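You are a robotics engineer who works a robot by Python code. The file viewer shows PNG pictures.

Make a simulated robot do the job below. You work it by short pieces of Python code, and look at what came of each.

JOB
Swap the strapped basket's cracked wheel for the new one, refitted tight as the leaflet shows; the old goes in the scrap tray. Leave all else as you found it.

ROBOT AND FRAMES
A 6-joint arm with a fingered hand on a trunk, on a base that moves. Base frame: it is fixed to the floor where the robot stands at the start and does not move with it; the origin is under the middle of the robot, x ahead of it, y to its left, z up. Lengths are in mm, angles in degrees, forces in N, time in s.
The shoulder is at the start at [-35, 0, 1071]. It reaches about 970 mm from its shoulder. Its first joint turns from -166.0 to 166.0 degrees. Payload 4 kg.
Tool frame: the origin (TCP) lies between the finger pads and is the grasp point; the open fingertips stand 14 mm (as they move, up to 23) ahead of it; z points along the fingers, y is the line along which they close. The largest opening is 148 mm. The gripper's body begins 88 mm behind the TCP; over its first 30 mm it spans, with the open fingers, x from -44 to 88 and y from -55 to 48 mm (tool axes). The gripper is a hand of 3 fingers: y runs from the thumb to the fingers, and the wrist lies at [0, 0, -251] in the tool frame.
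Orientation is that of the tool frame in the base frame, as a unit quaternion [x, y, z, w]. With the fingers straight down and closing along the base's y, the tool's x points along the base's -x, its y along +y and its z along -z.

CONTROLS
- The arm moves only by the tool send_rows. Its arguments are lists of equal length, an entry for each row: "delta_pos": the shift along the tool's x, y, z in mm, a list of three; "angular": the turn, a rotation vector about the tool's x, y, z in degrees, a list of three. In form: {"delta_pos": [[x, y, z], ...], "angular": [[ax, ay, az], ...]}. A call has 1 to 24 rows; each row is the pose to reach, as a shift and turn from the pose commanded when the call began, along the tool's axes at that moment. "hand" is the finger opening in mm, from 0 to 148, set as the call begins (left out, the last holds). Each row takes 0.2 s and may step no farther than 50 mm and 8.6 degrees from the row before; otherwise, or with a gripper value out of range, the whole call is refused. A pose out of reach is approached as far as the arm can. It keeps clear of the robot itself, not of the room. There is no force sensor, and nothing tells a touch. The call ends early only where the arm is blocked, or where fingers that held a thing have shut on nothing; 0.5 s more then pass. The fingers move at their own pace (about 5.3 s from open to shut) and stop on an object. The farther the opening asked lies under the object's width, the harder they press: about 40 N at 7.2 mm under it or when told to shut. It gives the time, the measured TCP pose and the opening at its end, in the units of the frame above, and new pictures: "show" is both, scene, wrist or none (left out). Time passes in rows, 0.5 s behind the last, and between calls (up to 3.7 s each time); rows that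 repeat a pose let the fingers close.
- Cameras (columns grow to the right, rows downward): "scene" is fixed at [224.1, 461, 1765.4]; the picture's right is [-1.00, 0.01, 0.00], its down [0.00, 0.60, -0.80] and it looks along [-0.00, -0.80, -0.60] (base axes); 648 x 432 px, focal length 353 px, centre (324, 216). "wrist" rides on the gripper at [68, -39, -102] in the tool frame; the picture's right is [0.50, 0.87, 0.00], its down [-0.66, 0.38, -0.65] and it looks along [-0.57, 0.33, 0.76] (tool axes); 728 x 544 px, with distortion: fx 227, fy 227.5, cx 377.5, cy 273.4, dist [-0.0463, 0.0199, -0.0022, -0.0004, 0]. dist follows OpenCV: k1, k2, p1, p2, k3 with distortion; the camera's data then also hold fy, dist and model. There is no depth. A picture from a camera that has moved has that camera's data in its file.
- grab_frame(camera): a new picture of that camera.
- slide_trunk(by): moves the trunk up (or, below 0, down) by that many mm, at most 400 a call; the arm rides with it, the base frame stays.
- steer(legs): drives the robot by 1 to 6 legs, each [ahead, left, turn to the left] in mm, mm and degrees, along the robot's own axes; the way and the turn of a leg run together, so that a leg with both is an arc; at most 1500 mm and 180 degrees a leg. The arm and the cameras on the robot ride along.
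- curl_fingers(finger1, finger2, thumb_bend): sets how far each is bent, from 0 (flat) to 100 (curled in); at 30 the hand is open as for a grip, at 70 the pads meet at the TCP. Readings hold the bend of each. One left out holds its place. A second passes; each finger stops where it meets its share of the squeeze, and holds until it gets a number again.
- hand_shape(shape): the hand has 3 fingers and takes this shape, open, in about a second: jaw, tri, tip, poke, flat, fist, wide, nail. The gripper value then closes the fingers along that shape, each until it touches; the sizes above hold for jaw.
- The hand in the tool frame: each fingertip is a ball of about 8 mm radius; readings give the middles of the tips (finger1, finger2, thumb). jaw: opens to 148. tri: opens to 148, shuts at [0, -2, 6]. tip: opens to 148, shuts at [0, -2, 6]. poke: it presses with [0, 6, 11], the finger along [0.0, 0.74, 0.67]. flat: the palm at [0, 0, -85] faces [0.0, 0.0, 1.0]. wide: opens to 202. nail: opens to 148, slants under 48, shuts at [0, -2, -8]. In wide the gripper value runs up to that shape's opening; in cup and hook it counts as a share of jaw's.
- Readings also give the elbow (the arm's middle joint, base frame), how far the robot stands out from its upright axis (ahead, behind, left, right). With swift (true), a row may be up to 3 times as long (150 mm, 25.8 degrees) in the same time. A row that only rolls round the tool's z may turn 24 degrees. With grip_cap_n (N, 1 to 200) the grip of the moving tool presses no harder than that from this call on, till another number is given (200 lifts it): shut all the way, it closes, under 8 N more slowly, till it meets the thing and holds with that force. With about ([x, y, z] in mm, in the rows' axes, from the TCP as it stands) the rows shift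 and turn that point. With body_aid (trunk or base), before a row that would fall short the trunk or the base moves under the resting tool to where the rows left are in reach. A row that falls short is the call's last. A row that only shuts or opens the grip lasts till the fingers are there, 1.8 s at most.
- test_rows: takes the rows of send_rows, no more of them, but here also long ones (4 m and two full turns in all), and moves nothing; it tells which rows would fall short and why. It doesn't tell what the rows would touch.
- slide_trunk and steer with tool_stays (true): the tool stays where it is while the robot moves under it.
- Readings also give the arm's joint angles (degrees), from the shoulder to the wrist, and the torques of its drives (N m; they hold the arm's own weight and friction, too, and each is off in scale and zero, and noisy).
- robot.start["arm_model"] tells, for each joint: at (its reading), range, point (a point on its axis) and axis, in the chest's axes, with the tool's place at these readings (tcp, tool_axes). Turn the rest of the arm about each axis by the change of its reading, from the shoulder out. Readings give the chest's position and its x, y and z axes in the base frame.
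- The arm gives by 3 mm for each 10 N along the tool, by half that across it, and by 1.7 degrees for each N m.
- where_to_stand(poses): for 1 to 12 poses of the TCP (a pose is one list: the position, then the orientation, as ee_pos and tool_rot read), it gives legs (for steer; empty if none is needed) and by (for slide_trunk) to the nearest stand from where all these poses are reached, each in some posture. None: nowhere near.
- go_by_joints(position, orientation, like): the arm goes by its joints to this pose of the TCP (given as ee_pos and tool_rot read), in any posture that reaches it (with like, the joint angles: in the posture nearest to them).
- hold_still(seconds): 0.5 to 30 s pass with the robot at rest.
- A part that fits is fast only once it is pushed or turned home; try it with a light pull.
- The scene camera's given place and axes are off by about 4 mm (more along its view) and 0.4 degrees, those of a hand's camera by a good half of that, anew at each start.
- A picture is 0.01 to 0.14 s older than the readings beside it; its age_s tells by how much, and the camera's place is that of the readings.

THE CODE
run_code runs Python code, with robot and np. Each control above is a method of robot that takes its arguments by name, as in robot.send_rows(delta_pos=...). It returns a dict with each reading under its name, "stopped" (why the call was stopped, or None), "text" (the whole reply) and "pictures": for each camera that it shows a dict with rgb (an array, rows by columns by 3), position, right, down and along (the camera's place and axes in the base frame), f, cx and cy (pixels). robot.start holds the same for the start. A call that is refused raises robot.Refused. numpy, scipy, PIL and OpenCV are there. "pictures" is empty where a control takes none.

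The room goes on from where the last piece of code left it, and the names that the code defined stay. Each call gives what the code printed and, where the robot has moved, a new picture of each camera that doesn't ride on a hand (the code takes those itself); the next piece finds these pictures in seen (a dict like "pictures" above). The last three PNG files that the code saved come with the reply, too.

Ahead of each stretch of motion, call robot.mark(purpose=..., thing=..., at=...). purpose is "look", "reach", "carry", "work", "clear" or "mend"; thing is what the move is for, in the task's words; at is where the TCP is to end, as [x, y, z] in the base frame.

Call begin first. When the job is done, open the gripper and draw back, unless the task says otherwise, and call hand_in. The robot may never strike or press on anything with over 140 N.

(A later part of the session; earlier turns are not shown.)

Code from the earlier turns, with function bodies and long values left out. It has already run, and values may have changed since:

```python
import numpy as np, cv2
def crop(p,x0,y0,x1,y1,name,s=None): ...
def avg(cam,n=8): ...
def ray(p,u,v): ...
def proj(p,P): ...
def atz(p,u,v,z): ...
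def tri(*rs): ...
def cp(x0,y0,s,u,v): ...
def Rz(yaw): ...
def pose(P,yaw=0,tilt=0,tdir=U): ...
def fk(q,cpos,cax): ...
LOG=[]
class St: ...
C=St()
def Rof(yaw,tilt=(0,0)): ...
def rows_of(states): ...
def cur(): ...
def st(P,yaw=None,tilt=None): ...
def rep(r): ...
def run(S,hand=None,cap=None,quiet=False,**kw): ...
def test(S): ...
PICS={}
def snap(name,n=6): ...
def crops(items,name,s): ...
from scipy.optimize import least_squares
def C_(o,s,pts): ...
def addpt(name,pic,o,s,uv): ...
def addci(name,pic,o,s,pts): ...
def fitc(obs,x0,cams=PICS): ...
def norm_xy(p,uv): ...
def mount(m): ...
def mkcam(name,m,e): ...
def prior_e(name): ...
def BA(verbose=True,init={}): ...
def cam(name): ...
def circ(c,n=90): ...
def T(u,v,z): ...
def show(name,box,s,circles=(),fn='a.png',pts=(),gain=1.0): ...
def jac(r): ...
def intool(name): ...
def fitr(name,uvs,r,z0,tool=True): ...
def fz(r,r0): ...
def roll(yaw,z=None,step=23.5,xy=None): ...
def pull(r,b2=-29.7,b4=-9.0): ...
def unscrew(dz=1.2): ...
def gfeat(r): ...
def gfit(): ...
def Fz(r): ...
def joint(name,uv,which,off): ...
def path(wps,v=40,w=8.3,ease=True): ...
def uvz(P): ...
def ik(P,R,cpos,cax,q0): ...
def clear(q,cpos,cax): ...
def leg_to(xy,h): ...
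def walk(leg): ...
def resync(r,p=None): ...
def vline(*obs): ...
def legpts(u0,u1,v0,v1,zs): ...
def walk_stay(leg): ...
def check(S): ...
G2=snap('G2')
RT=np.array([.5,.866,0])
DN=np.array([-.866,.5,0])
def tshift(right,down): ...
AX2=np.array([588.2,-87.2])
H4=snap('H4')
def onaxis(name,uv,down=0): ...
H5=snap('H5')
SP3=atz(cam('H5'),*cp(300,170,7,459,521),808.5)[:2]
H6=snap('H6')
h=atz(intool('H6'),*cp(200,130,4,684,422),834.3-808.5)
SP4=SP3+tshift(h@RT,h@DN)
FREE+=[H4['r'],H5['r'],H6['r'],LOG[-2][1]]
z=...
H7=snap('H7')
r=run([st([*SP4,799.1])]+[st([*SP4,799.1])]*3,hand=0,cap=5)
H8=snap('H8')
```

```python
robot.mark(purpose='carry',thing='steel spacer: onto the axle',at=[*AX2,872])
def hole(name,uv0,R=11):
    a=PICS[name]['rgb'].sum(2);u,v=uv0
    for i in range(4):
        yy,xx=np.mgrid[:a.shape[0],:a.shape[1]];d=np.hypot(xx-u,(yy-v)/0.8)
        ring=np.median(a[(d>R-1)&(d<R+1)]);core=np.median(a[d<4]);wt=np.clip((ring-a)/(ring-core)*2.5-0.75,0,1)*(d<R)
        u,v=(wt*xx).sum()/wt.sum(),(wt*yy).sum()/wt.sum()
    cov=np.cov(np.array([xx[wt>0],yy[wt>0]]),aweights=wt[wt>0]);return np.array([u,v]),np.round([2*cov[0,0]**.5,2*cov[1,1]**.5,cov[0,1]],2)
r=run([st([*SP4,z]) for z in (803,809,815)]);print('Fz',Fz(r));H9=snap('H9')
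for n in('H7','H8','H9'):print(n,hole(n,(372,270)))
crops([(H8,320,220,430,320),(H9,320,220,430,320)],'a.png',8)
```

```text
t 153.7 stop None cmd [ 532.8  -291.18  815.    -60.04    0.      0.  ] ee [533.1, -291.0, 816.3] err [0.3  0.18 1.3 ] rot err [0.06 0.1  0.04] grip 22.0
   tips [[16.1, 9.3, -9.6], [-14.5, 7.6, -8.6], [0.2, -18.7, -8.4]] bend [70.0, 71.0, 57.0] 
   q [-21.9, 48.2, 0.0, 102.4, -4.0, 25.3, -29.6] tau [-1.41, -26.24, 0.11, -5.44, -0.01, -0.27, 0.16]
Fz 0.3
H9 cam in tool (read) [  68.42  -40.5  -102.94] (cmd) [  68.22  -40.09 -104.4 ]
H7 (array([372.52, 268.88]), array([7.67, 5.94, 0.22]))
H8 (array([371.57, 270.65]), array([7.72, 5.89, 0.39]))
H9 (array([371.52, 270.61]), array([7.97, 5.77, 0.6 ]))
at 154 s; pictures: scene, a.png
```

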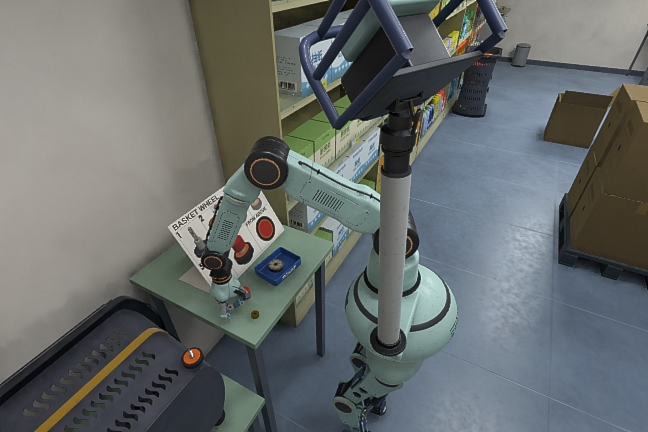

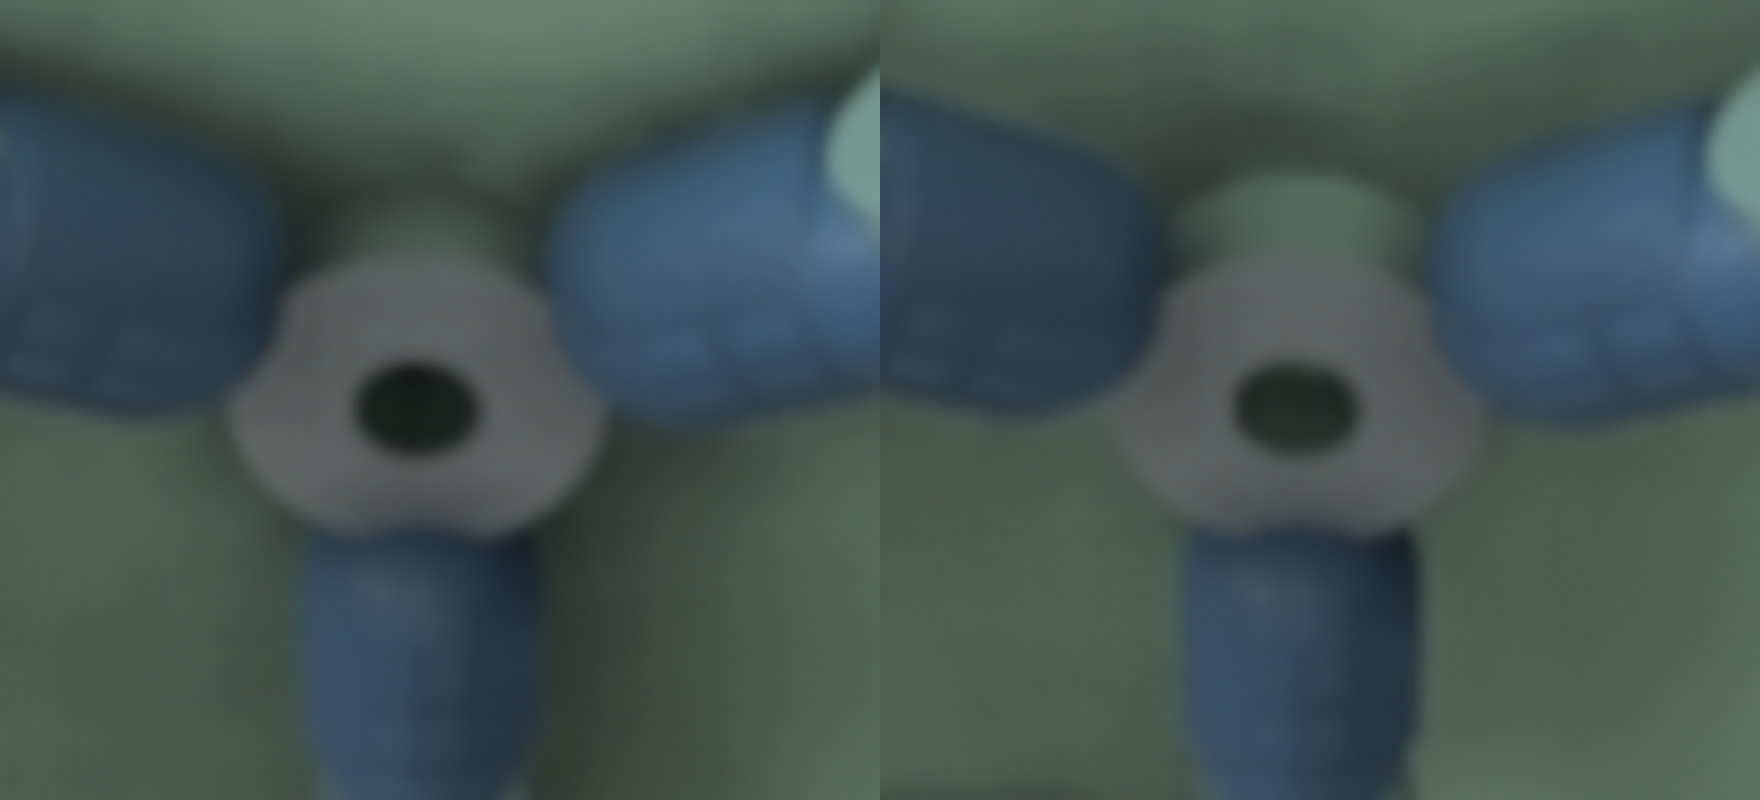

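```python
S=path([st([*(SP4+[1,6]),850],-55),st([545,-245,905],-42),st([582,-112,918],-12),st([*AX2,912],-5),st([*AX2,904],-5)],v=[16,28,32,14,6]);print(len(S))
r=run(S);I1=snap('I1');print('Fz',Fz(r),hole('I1',(372,270)))
show('I1',(310,175,440,305),9,[np.r_[AX2,871.2,22.2],np.r_[AX2,872.4,7],np.r_[AX2,900,3]],gain=1.4)
```

```text
14
t 156.8 stop None cmd [588.2 -87.2 904.   -5.    0.    0. ] ee [588.5, -85.6, 903.3] err [ 0.3  1.6 -0.7] rot err [ 0.23 -0.01 -0.04] grip 21.8
   tips [[16.1, 9.3, -9.6], [-14.5, 7.6, -8.6], [0.2, -18.7, -8.4]] bend [70.0, 71.0, 57.0] 
   q [-42.9, 47.2, 0.0, 84.6, -4.1, 44.9, -64.5] tau [-1.47, -29.9, 0.26, -7.21, -0.04, -0.52, 0.17]
I1 cam in tool (read) [  67.44  -40.98 -103.05] (cmd) [  67.29  -39.72 -102.2 ]
Fz 1.7 (array([371.68, 270.62]), array([7.85, 5.83, 0.47]))
a.png I1 (310, 175, 440, 305) 9
at 157 s; pictures: scene, a.png
```

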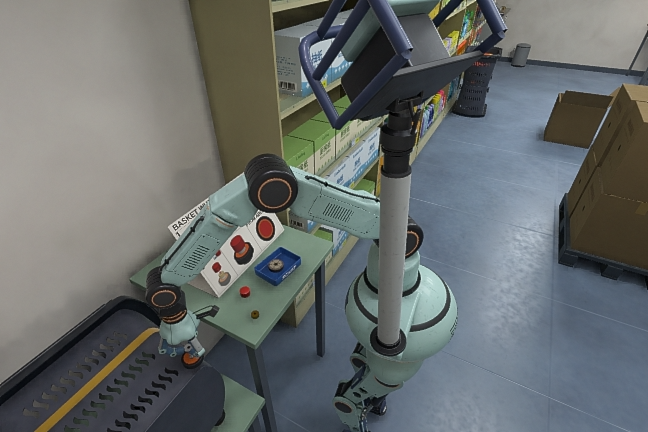

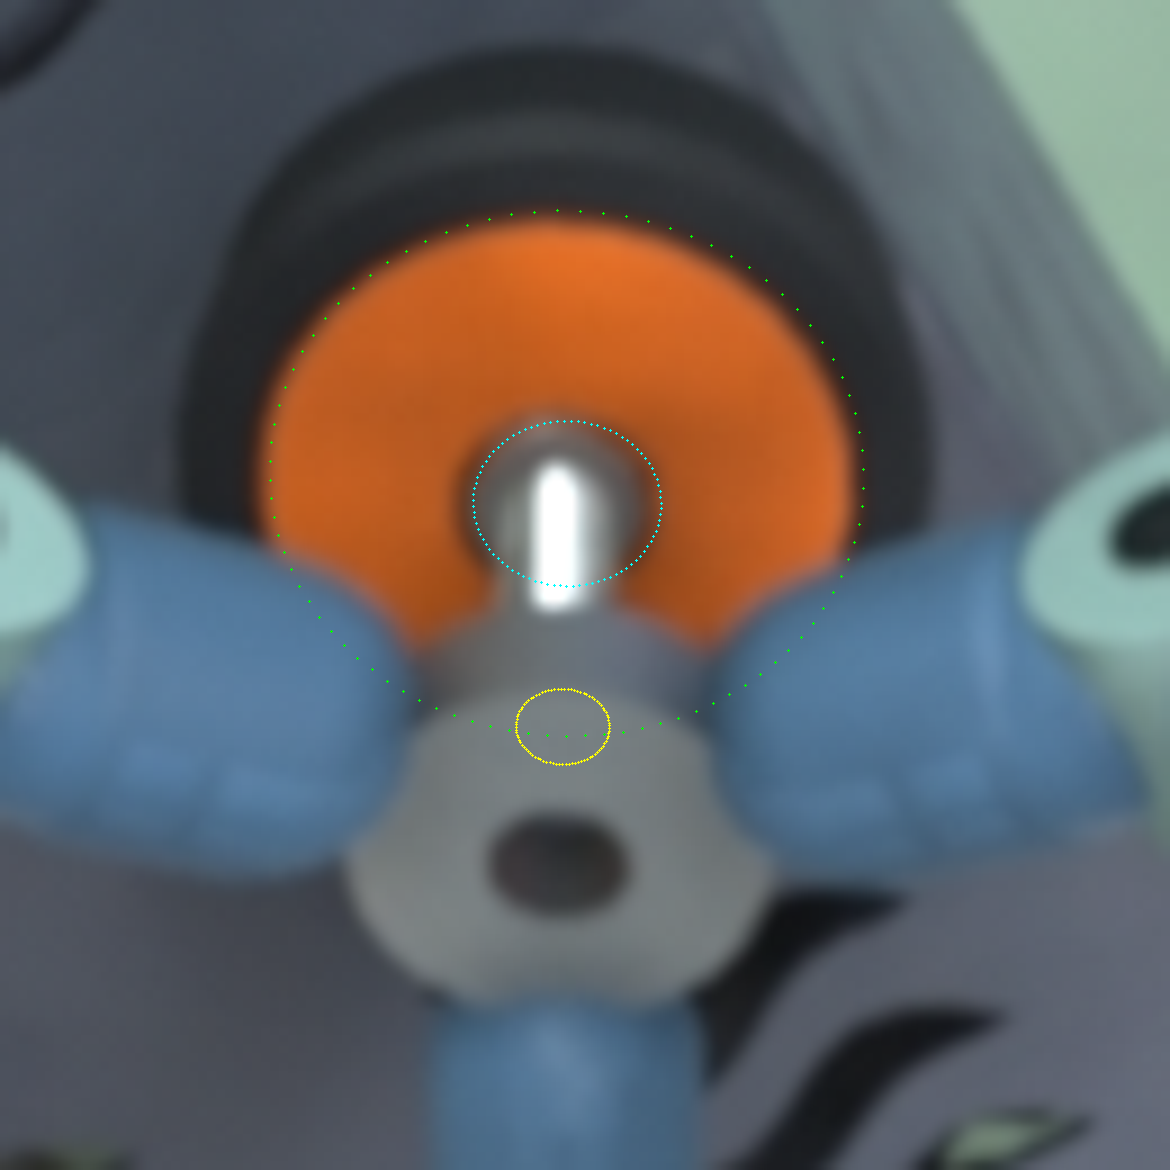

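```python
from scipy.ndimage import map_coordinates,gaussian_filter1d
def edgefit(name,c0,r,arcs,chan=(1,0,-1),fixz=None,fixr=True,w=2.2,it=3):
    p=intool(name);img=p['rgb']@np.array(chan,float);c=np.array(c0,float);rr=r
    angs=np.radians(np.concatenate([np.arange(a,b,4) for a,b in arcs]))
    for k in range(it):
        rs=[]
        for a in angs:
            d=np.cos(a)*RT-np.sin(a)*DN;t=np.linspace(-w,w,89);uv=proj(p,c+np.outer(rr+t,d))
            g=np.abs(gaussian_filter1d(map_coordinates(img,[uv[:,1],uv[:,0]],order=1),5,order=1));g=np.clip(g-0.5*g.max(),0,None)
            rs.append(ray(p,*((g@uv)/g.sum())))
        O=rs[0][0];D=np.array([x[1] for x in rs])
        def f(x):
            z=x[2] if fixz is None else fixz;Q=O+D*((z-O[2])/D[:,2])[:,None]
            return np.linalg.norm(Q[:,:2]-x[:2],axis=1)-(r if fixz is None else x[2])
        s=least_squares(f,[c[0],c[1],c[2] if fixz is None else rr],loss='soft_l1',f_scale=.1)
        c=np.r_[s.x[:2],s.x[2] if fixz is None else fixz];rr=r if fixz is None else s.x[2]
    return np.round([c@RT,c@DN,c[2],rr,np.std(s.fun)],2)
for n,z in dict(G6=52.6,G5=-4.6,F3=32.5,I1=32.8).items():
    arcs=[(-12,192)]
    print(n,edgefit(n,[0,0,z],22.2,arcs,fixz=z),edgefit(n,[0,0,z],22.2,arcs))
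print('G6 full',edgefit('G6',[0,0,52.6],22.2,[(-70,250)],fixz=52.6),'stud',onaxis('G6',cp(310,160,8,528,622)),(atz(intool('G6'),*cp(310,160,8,528,622),23.8))@np.array([RT,DN]).T,(atz(intool('G6'),*cp(310,160,8,534,453),51.4))@np.array([RT,DN]).T)
for n,z in dict(H1=17.9,H6=25.8,H7=-8.5).items(): print(n,edgefit(n,[0,0,z],12.7,[(0,360)],chan=(1,-1,1),fixz=z,w=3),edgefit(n,[0,0,z],12.7,[(60,120),(185,235),(305,355)],chan=(1,-1,1),fixz=z,w=3))
for n in('H8','H9'): print(n,edgefit(n,[0,0,-9],12.7,[(60,120),(185,235),(305,355)],chan=(1,-1,1),fixz=-9))
for z in(-8.5,-9,-9.5,-10): print(z,atz(intool('I1'),371.6,270.62,z)@np.array([RT,DN]).T)
```

```text
G6 [ 1.74 -0.46 52.6  22.17  0.02] [ 1.74 -0.37 52.78 22.2   0.02]
G5 [ 1.   -0.06 -4.6  21.99  0.03] [ 0.99  0.71 -3.65 22.2   0.03]
F3 [-0.14  1.28 32.5  22.33  0.04] [-0.13  0.81 31.71 22.2   0.04]
I1 [-1.57  0.38 32.8  22.2   0.05] [-1.57  0.36 32.77 22.2   0.05]
G6 full [ 1.75 -0.48 52.6  22.16  0.03] stud [ 1.28 23.93] [ 1.28 -0.08] [ 1.75 -1.  ]
H1 [ 1.19  0.22 17.9  12.64  0.05] [ 1.19  0.22 17.9  12.64  0.04]
H6 [-1.9  -0.47 25.8  12.67  0.05] [-1.91 -0.47 25.8  12.68  0.05]
H7 [-0.18 -0.29 -8.5  12.81  0.1 ] [-0.18 -0.33 -8.5  12.75  0.06]
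H8 [-0.63  0.51 -9.   12.8   0.07]
H9 [-0.63  0.38 -9.   12.69  0.1 ]
-8.5 [-0.74  0.82]
-9 [-0.72  0.39]
-9.5 [-0.71 -0.03]
-10 [-0.7  -0.45]
at 157 s; pictures: none, as the robot has not moved
```

```python
WOFF=np.array([0.42,0.33])
def stud_in_tool(name,ztcp):
    e=edgefit(name,[0,0,ztcp-871.2],22.2,[(-10,190)],fixz=ztcp-871.2)
    w=Rof(PICS[name]['cmd'][3]).inv().apply(np.r_[WOFF,0]);print(name,'hub',e);return e[:2]-[w@RT,w@DN]
P1=AX2+tshift(-0.8,-0.4)
r=run([st([*P1,903]),st([*P1,902.2])]);I2=snap('I2');d=stud_in_tool('I2',902.2)-[-0.68,0.4];print('residual',d)
```

```text
t 157.5 stop None cmd [588.18 -88.09 902.2   -5.     0.     0.  ] ee [588.4, -87.7, 901.5] err [ 0.22  0.39 -0.7 ] rot err [ 0.23 -0.01 -0.04] grip 21.8
   tips [[16.1, 9.3, -9.6], [-14.5, 7.6, -8.6], [-0.3, -18.9, -8.4]] bend [70.0, 71.0, 57.0] 
   q [-42.8, 47.4, 0.0, 84.6, -4.1, 44.7, -64.6] tau [-1.52, -28.59, 0.04, -7.02, -0.04, -0.44, 0.16]
I2 cam in tool (read) [  67.84  -38.71 -102.34] (cmd) [  67.66  -38.65 -101.5 ]
I2 hub [-0.57  0.54 31.   22.15  0.18]
residual [-0.01 -0.38]
at 158 s; pictures: scene
```

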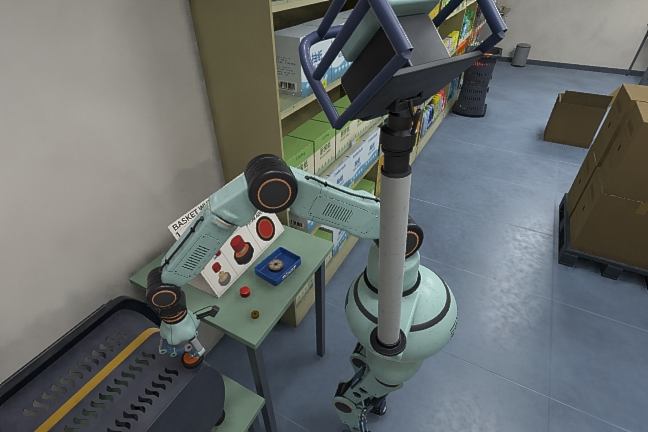

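```python
P2=P1+tshift(0,-0.2);FREE+=[I1['r'],I2['r'],H9['r']];gfit()
r=run([st([*P2,z]) for z in (901,899.8,898.6,897.4)]);I3=snap('I3');print('Fz',Fz(r))
e=edgefit('I3',[0,0,-9],12.7,[(185,235),(305,355)],chan=(1,0,0),fixz=-9);e0=edgefit('I2',[0,0,-9],12.7,[(185,235),(305,355)],chan=(1,0,0),fixz=-9);print(e0,e,hole('I3',(372,270)),stud_in_tool('I3',897.4))
crops([(I2,320,185,430,305),(I3,320,185,430,305)],'a.png',8)
```

```text
t 158.7 stop None cmd [587.99 -88.18 897.4   -5.     0.     0.  ] ee [589.1, -88.0, 897.9] err [1.11 0.18 0.5 ] rot err [ 0.23 -0.01 -0.04] grip 21.3
   tips [[15.6, 9.0, -8.3], [-15.9, 7.8, -9.0], [-0.1, -18.9, -9.0]] bend [70.0, 71.0, 57.0] 
   q [-42.7, 47.7, 0.0, 84.6, -4.1, 44.3, -64.6] tau [-1.07, -26.95, 0.47, -6.04, -0.32, -0.12, 0.06]
I3 cam in tool (read) [  68.21  -41.34 -103.65] (cmd) [  67.14  -41.43 -104.  ]
Fz -3.3
I3 hub [-0.12 -0.19 26.2  21.88  0.31]
[-0.55  0.29 -9.   12.96  0.13] [-0.23  1.21 -9.   13.11  0.29] (array([371.42, 270.77]), array([7.89, 6.19, 0.54])) [-0.24 -0.71]
at 159 s; pictures: scene, a.png
```

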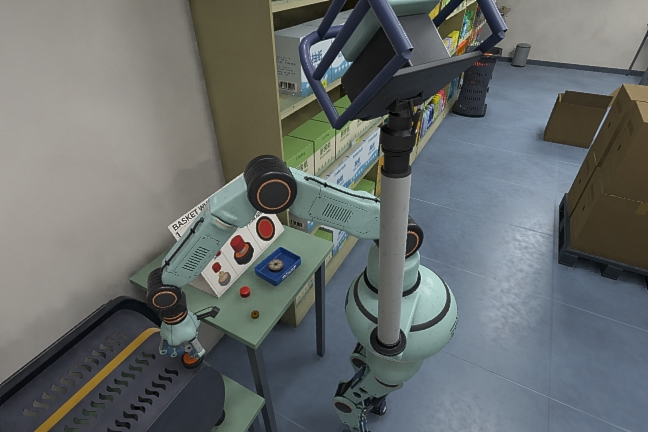

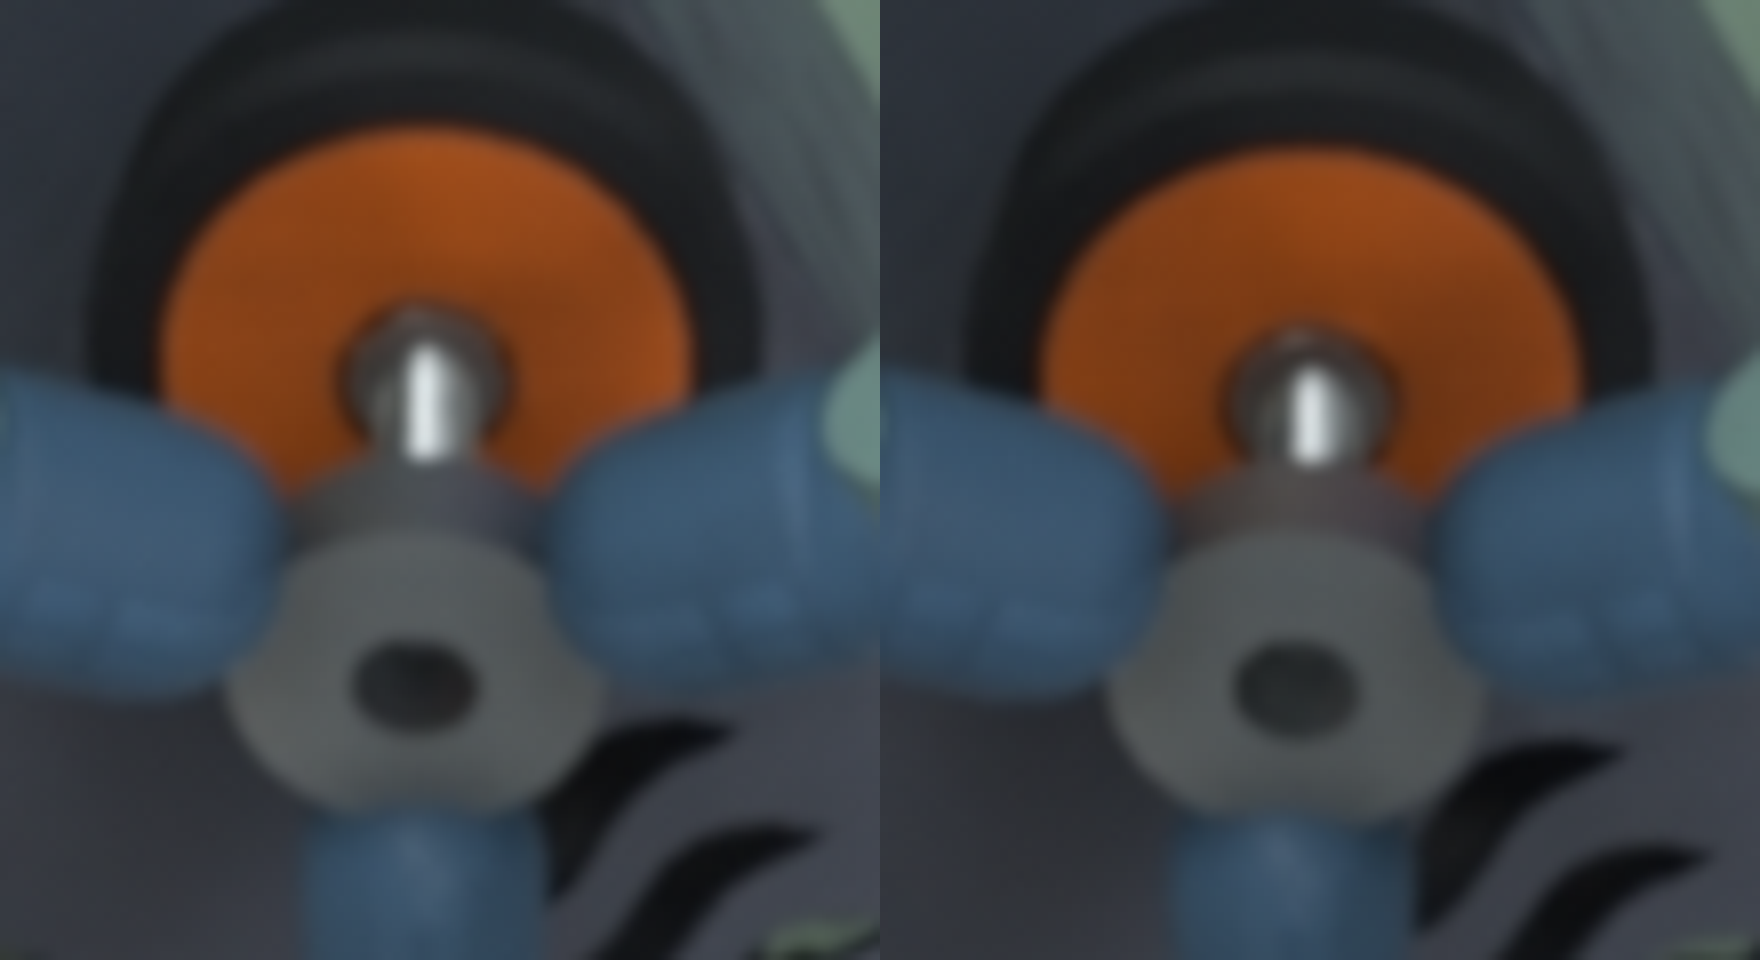

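```python
def F3d(r,base):
    t0=np.mean([b['joint torques'] for b in base],0);d=np.array(r['joint torques'])-t0
    sg=np.array([.5,.6,1e3,.5,.07,.09,1e3]);J=jac(r)[:,:3]
    return np.linalg.lstsq(-J/sg[:,None],d/sg,rcond=None)[0]
BASE=[G2['r'],I1['r'],I2['r']]
for n in('G3','G4','G5','G6','I3'):
    F=F3d(PICS[n]['r'],BASE);Ft=Rof(PICS[n]['cmd'][3]).inv().apply(F);print(n,F,'right,down',Ft@RT,Ft@DN)
for n,z in dict(I1=904,I2=902.2,I3=898.4).items(): print(n,edgefit(n,[0,0,z-871.2],22.2,[(6,176)],fixz=z-871.2),edgefit(n,[0,0,z-871.2],22.2,[(6,176)]))
for n in('H9','I1','I2','I3'):
    a=PICS[n]['rgb'];print(n,[round(float(x),2) for x in proj(intool(n),[0,0,-9])[0]])
crops([(I2,340,235,405,295),(I3,340,235,405,295)],'a.png',14)
```

```text
G3 [-1.11 -1.17  9.13] right,down -1.1323264715956758 1.1503969067498476
G4 [-0.09 -0.2  -0.42] right,down -0.09817522110699231 0.20273615494625152
G5 [-1.08 -0.29  2.77] right,down -1.0842503657126539 0.2691874738744068
G6 [ 0.63 -0.15  0.93] right,down 0.6281126911764545 0.16576401789733602
I3 [0.84 1.88 3.13] right,down 1.3455332035828262 1.5585258814522378
I1 [-1.58  0.39 32.8  22.21  0.03] [-1.57  0.35 32.73 22.2   0.03]
I2 [-0.56  0.58 31.   22.18  0.03] [-0.56  0.65 31.11 22.2   0.03]
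I3 [-0.12  0.54 27.2  22.14  0.03] [-0.13  0.75 27.53 22.2   0.03]
H9 [372.94, 270.06]
I1 [372.94, 270.06]
I2 [372.94, 270.06]
I3 [372.94, 270.06]
at 159 s; pictures: a.png
```

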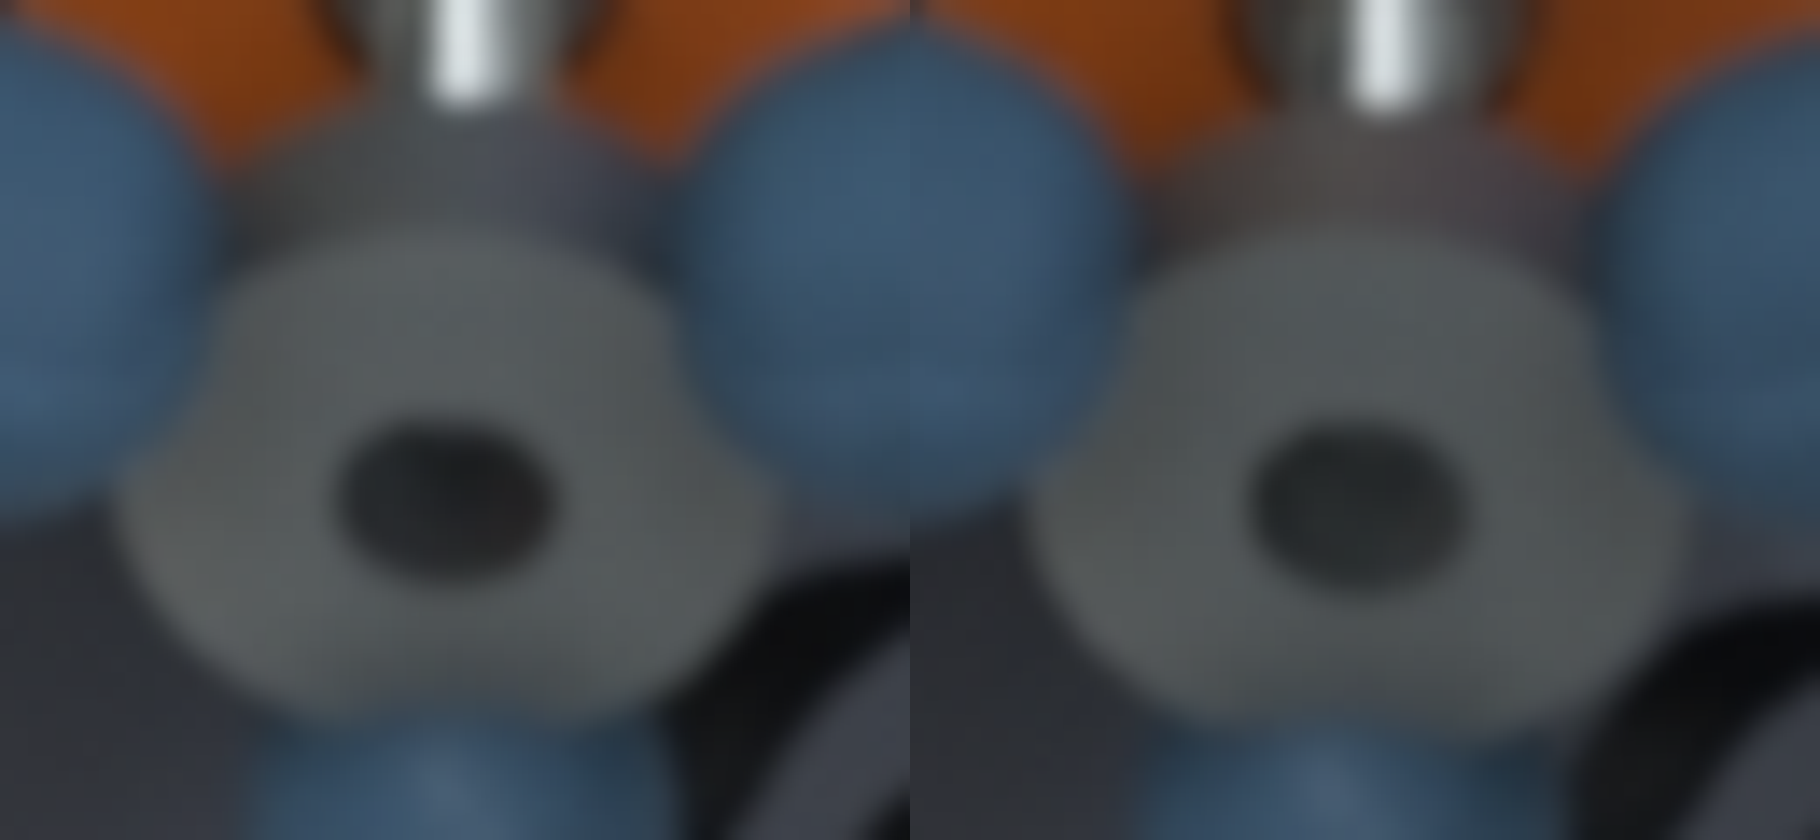

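```python
def stud_in_tool(name,ztcp,arcs=[(8,172)]):
    e=edgefit(name,[0,0,ztcp-871.2],22.2,arcs,fixz=ztcp-871.2);e2=edgefit(name,[0,0,ztcp-871.2],22.2,arcs)
    print(name,'hub',e,e2);return e[:2]
def Ftool(r):
    F=F3d(r,BASE);Ft=Rof(C.yaw).inv().apply(F);return np.round([Ft@RT,Ft@DN,F[2]],1)
P3=P2+tshift(0.7,0.8)
r=run([st([*((P2+P3)/2),897.8]),st([*P3,897.8]),st([*P3,897.0]),st([*P3,896.3])]);I4=snap('I4');print('Fz',Fz(r),Ftool(r),stud_in_tool('I4',896.3))
crops([(I3,340,235,405,295),(I4,340,235,405,295)],'a.png',14)
```

```text
t 159.7 stop None cmd [588.42 -87.21 896.3   -5.     0.     0.  ] ee [588.9, -86.9, 895.9] err [ 0.48  0.31 -0.4 ] rot err [ 0.23 -0.01 -0.04] grip 21.7
   tips [[15.6, 9.0, -8.3], [-15.0, 8.0, -8.7], [0.0, -18.9, -8.2]] bend [70.0, 71.0, 57.0] 
   q [-42.8, 48.0, 0.0, 84.4, -4.1, 44.3, -64.5] tau [-2.16, -28.44, -0.33, -7.21, -0.08, -0.21, 0.22]
I4 cam in tool (read) [  67.49  -40.37 -104.15] (cmd) [  67.06  -40.39 -103.6 ]
I4 hub [-0.86 -0.17 25.1  22.11  0.03] [-0.87  0.15 25.61 22.2   0.03]
Fz -0.5 [-0.   1.   0.3] [-0.86 -0.17]
at 160 s; pictures: scene, a.png
```

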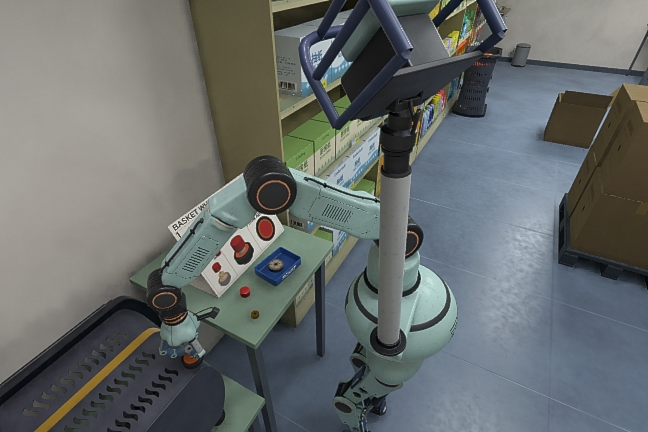

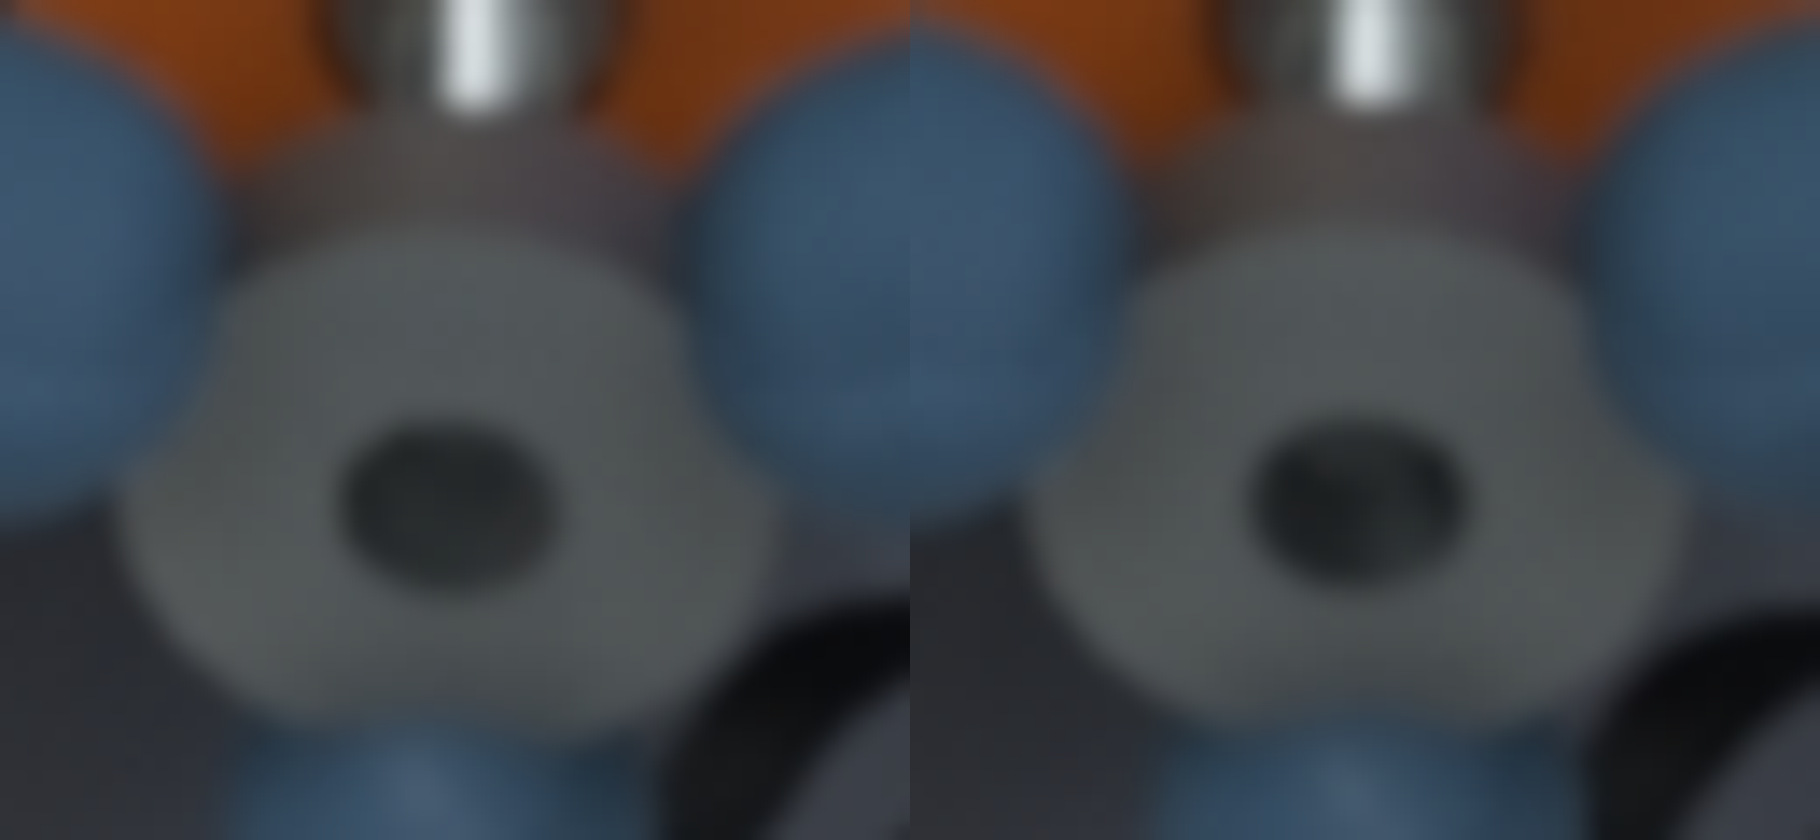

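```python
P4=P3+tshift(0,0.25)
r=run([st([*P4,z]) for z in (895,893,890.5,887.5)]);print('Fz',Fz(r),Ftool(r))
if Fz(r)>-3:
    r=run([st([*P4,z]) for z in (884,879.5,875.5,873,871.9)]);print('Fz',Fz(r),Ftool(r))
I5=snap('I5')
crops([(I4,320,195,430,325),(I5,320,195,430,325)],'a.png',8)
```

```text
t 160.7 stop None cmd [588.65 -87.1  887.5   -5.     0.     0.  ] ee [589.4, -85.9, 887.3] err [ 0.75  1.2  -0.2 ] rot err [ 0.23 -0.01 -0.04] grip 21.7
   tips [[15.6, 9.0, -8.3], [-15.0, 8.0, -8.7], [-0.7, -18.2, -9.0]] bend [70.0, 71.0, 57.0] 
   q [-42.8, 48.9, 0.0, 84.3, -4.2, 43.6, -64.5] tau [-1.49, -29.36, 0.16, -6.83, -0.14, -0.32, 0.22]
Fz 0.4 [ 0.5  0.8 -0.3]
t 162.1 stop None cmd [588.65 -87.1  871.9   -5.     0.     0.  ] ee [589.3, -88.5, 871.9] err [ 0.65 -1.4   0.  ] rot err [ 0.23 -0.01 -0.04] grip 21.2
   tips [[15.1, 8.8, -9.4], [-16.2, 8.6, -8.0], [-0.7, -18.2, -9.0]] bend [71.0, 70.0, 57.0] 
   q [-42.6, 50.6, 0.0, 84.0, -4.3, 42.1, -64.4] tau [-1.8, -29.29, 0.1, -7.32, -0.1, -0.41, 0.12]
Fz 0.4 [ 0.3  0.3 -0.3]
I5 cam in tool (read) [  68.36  -39.66 -101.75] (cmd) [  67.6   -41.35 -101.6 ]
at 162 s; pictures: scene, a.png
```

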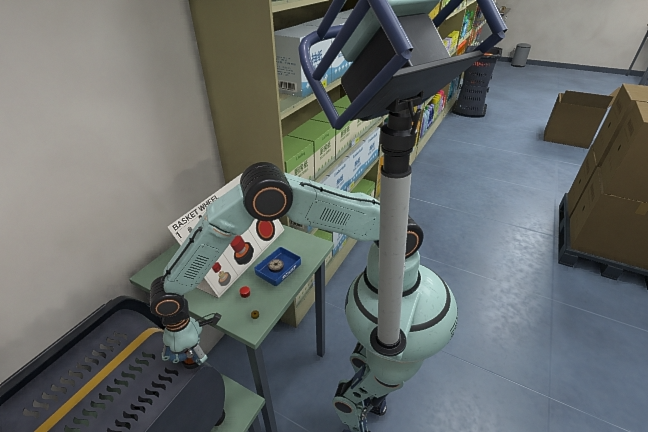

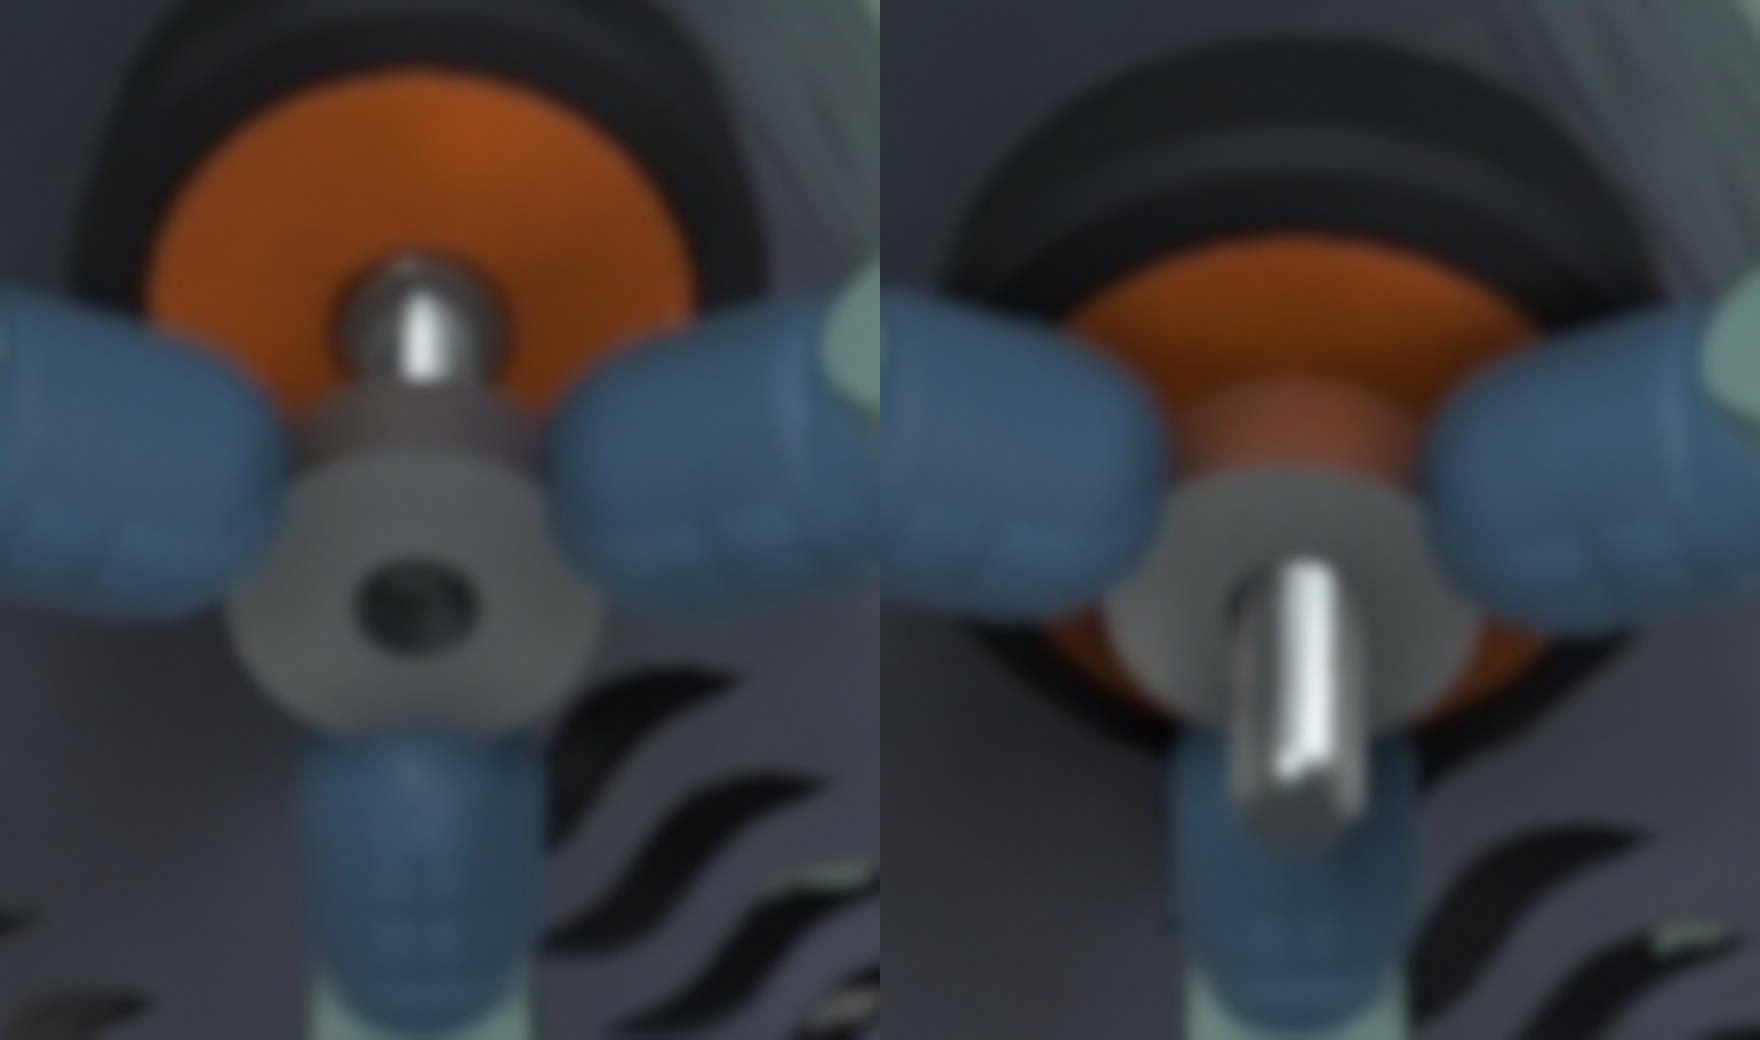

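```python
robot.mark(purpose='clear',thing='steel spacer',at=[*P4,908])
r=run([st([*P4,z]) for z in (872.1,872.8,876,886,899,908)],hand=38);I6=snap('I6');BASE.append(r);FREE.append(r)
NP,res=tri(ray(cam('B8'),*cp(290,150,7,586,596)),ray(cam('G1'),*cp(0,0,2,569,598)),ray(cam('F1'),*cp(0,0,2,357,433)));print(NP,res)
NP=atz(cam('B8'),*cp(290,150,7,586,596),811.7)[:2];print(NP)
robot.mark(purpose='reach',thing='brass nut on the table',at=[*NP,801])
S=path([st([565,-120,912],5),st([*(NP+[9,12]),850],49),st([*NP,815],55)],v=[30,40,18]);print(len(S),test(S))
r=run(S);J1=snap('J1');FREE.append(r);gfit()
print(stud_in_tool('I6',908,[(-50,230)]))
show('I6',(310,170,440,300),8,[np.r_[P4,871.2,22.2],np.r_[P4,881.5,12.7],np.r_[P4,900,3]],gain=1.4)
show('J1',(320,200,430,300),10,[np.r_[NP,811.7,13.3]],gain=1.4,fn='b.png')
```

```text
t 164.5 stop None cmd [588.65 -87.1  908.    -5.     0.     0.  ] ee [588.8, -87.7, 908.5] err [ 0.15 -0.6   0.5 ] rot err [ 0.23 -0.01 -0.04] grip 37.1
   tips [[23.5, 13.3, -8.8], [-23.1, 13.1, -8.2], [0.2, -27.0, -8.3]] bend [64.0, 64.0, 53.0] 
   q [-42.8, 46.8, 0.0, 84.6, -4.0, 45.3, -64.6] tau [-1.91, -27.84, 0.6, -7.59, -0.07, -0.28, 0.18]
I6 cam in tool (read) [  69.64  -39.97 -101.95] (cmd) [  69.45  -40.91 -102.3 ]
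[ 449.78 -274.29  811.1 ] [0.8, 1.2, 1.5]
[ 449.15 -273.86]
10 every row is in reach
fingertips at the last pose, as now bent (base frame): [[425.0, -285.0, 824.0], [452.0, -248.0, 823.0], [472.0, -289.0, 823.0]]
t 167.0 stop None cmd [ 449.15 -273.86  815.     55.      0.      0.  ] ee [449.3, -273.9, 813.3] err [ 0.15 -0.04 -1.7 ] rot err [ 0.15 -0.05  0.28] grip 37.1
   tips [[23.5, 13.3, -8.8], [-23.1, 13.1, -8.2], [0.2, -27.0, -8.3]] bend [64.0, 64.0, 53.0] 
   q [-23.6, 42.8, 0.0, 119.6, -7.6, 13.5, -139.5] tau [-1.31, -24.42, -0.1, -3.36, -0.07, -0.52, 0.21]
J1 cam in tool (read) [  67.92  -39.5  -102.82] (cmd) [  67.95  -40.06 -100.9 ]
I6 hub [-0.59  0.34 36.8  22.21  0.04] [-0.58  0.32 36.76 22.2   0.04]
[-0.59  0.34]
a.png I6 (310, 170, 440, 300) 8
b.png J1 (320, 200, 430, 300) 10
at 167 s; pictures: scene, a.png, b.png
```

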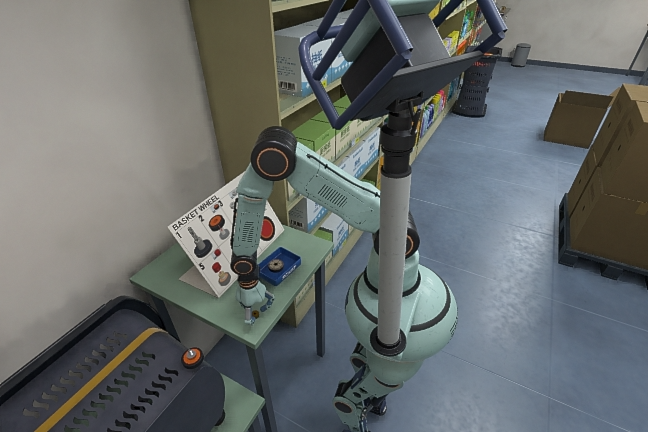

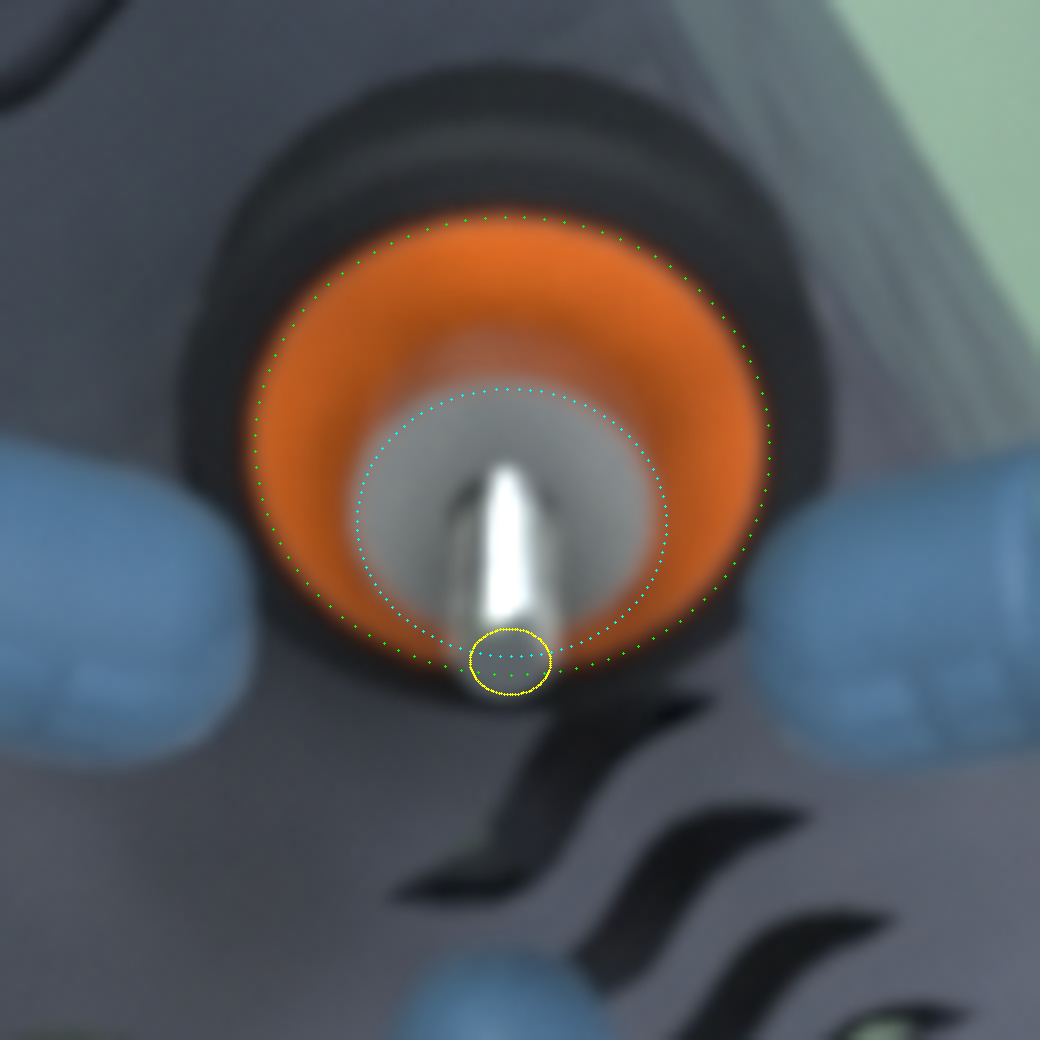

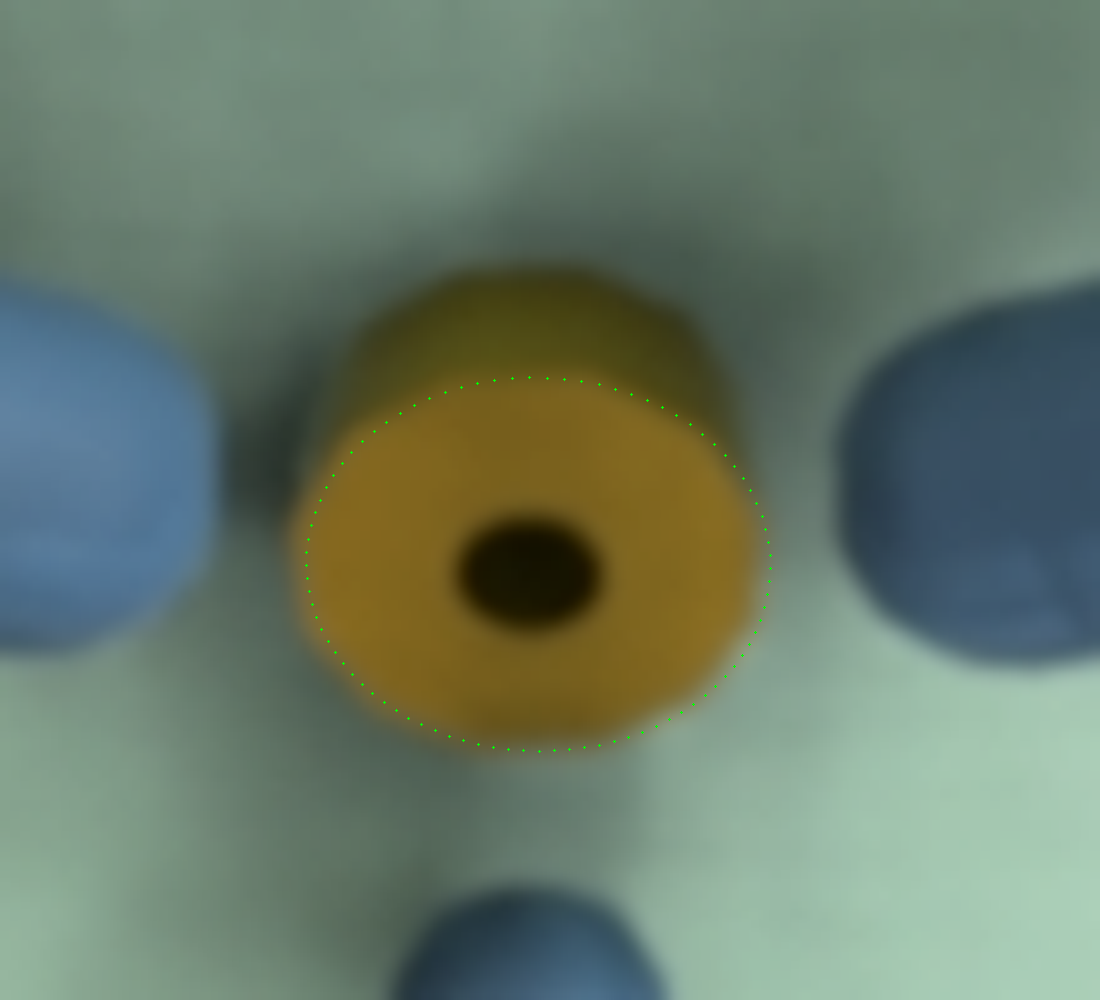

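```python
NP2=NP+tshift(-0.4,0.0)
r=run([st([*NP2,z]) for z in (809,803.5,800.4)]);print('Fz',Fz(r));J2=snap('J2')
r=run([cur()],hand=15,cap=12);print('Fz',Fz(r));J3=snap('J3')
robot.mark(purpose='carry',thing='brass nut: onto the axle',at=[*P4,878])
r=run([st([*NP2,z]) for z in (804,811,819)]);print('Fz',Fz(r));J4=snap('J4')
for n in('J2','J3','J4'):print(n,hole(n,(372,274)),onaxis(n,hole(n,(372,274))[0]))
crops([(J2,325,225,420,320),(J3,325,225,420,320),(J4,325,225,420,320)],'a.png',6)
```

```text
t 167.8 stop None cmd [ 449.55 -273.9   800.4    55.      0.      0.  ] ee [448.7, -274.0, 800.8] err [-0.85 -0.1   0.4 ] rot err [ 0.15 -0.05  0.18] grip 37.1
   tips [[23.5, 13.3, -8.8], [-23.1, 13.1, -8.2], [0.2, -27.0, -8.3]] bend [64.0, 64.0, 53.0] 
   q [-23.5, 44.8, 0.0, 118.9, -8.3, 12.2, -138.7] tau [-1.03, -24.46, -0.03, -2.83, -0.14, -0.54, 0.15]
Fz 1.6
J2 cam in tool (read) [  68.12  -39.93 -102.52] (cmd) [  68.84  -39.59 -102.7 ]
t 169.0 stop None cmd [ 449.55 -273.9   800.4    55.      0.      0.  ] ee [448.7, -274.0, 800.9] err [-0.85 -0.1   0.5 ] rot err [ 0.15 -0.05  0.18] grip 22.8
   tips [[15.5, 9.3, -8.9], [-16.0, 9.0, -9.5], [-0.1, -19.3, -9.4]] bend [70.0, 71.0, 57.0] 
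   q [-23.5, 44.8, 0.0, 118.9, -8.4, 12.2, -138.7] tau [-1.23, -24.1, 0.39, -3.18, 0.05, -0.51, 0.09]
Fz 1.0
J3 cam in tool (read) [  68.12  -39.93 -102.52] (cmd) [  68.84  -39.59 -102.8 ]
t 170.0 stop None cmd [ 449.55 -273.9   819.     55.      0.      0.  ] ee [448.7, -274.1, 818.7] err [-0.85 -0.2  -0.3 ] rot err [ 0.21 -0.15  0.18] grip 22.9
   tips [[15.5, 9.3, -8.9], [-16.4, 8.5, -9.4], [-0.6, -20.1, -8.9]] bend [70.0, 71.0, 57.0] 
   q [-23.6, 42.0, 0.0, 119.9, -7.3, 14.0, -139.7] tau [-1.41, -23.26, 0.51, -3.96, 0.07, -0.29, 0.11]
Fz 0.5
J4 cam in tool (read) [  67.79  -38.83 -103.6 ] (cmd) [  68.79  -38.45 -103.  ]
J2 (array([372.84, 272.48]), array([7.76, 5.86, 0.24])) [ -0.03 -10.99]
J3 (array([371.46, 273.58]), array([7.84, 5.85, 0.49])) [ -0.75 -11.88]
J4 (array([370.87, 273.41]), array([7.92, 6.  , 0.27])) [ -1.06 -11.75]
at 170 s; pictures: scene, a.png
```

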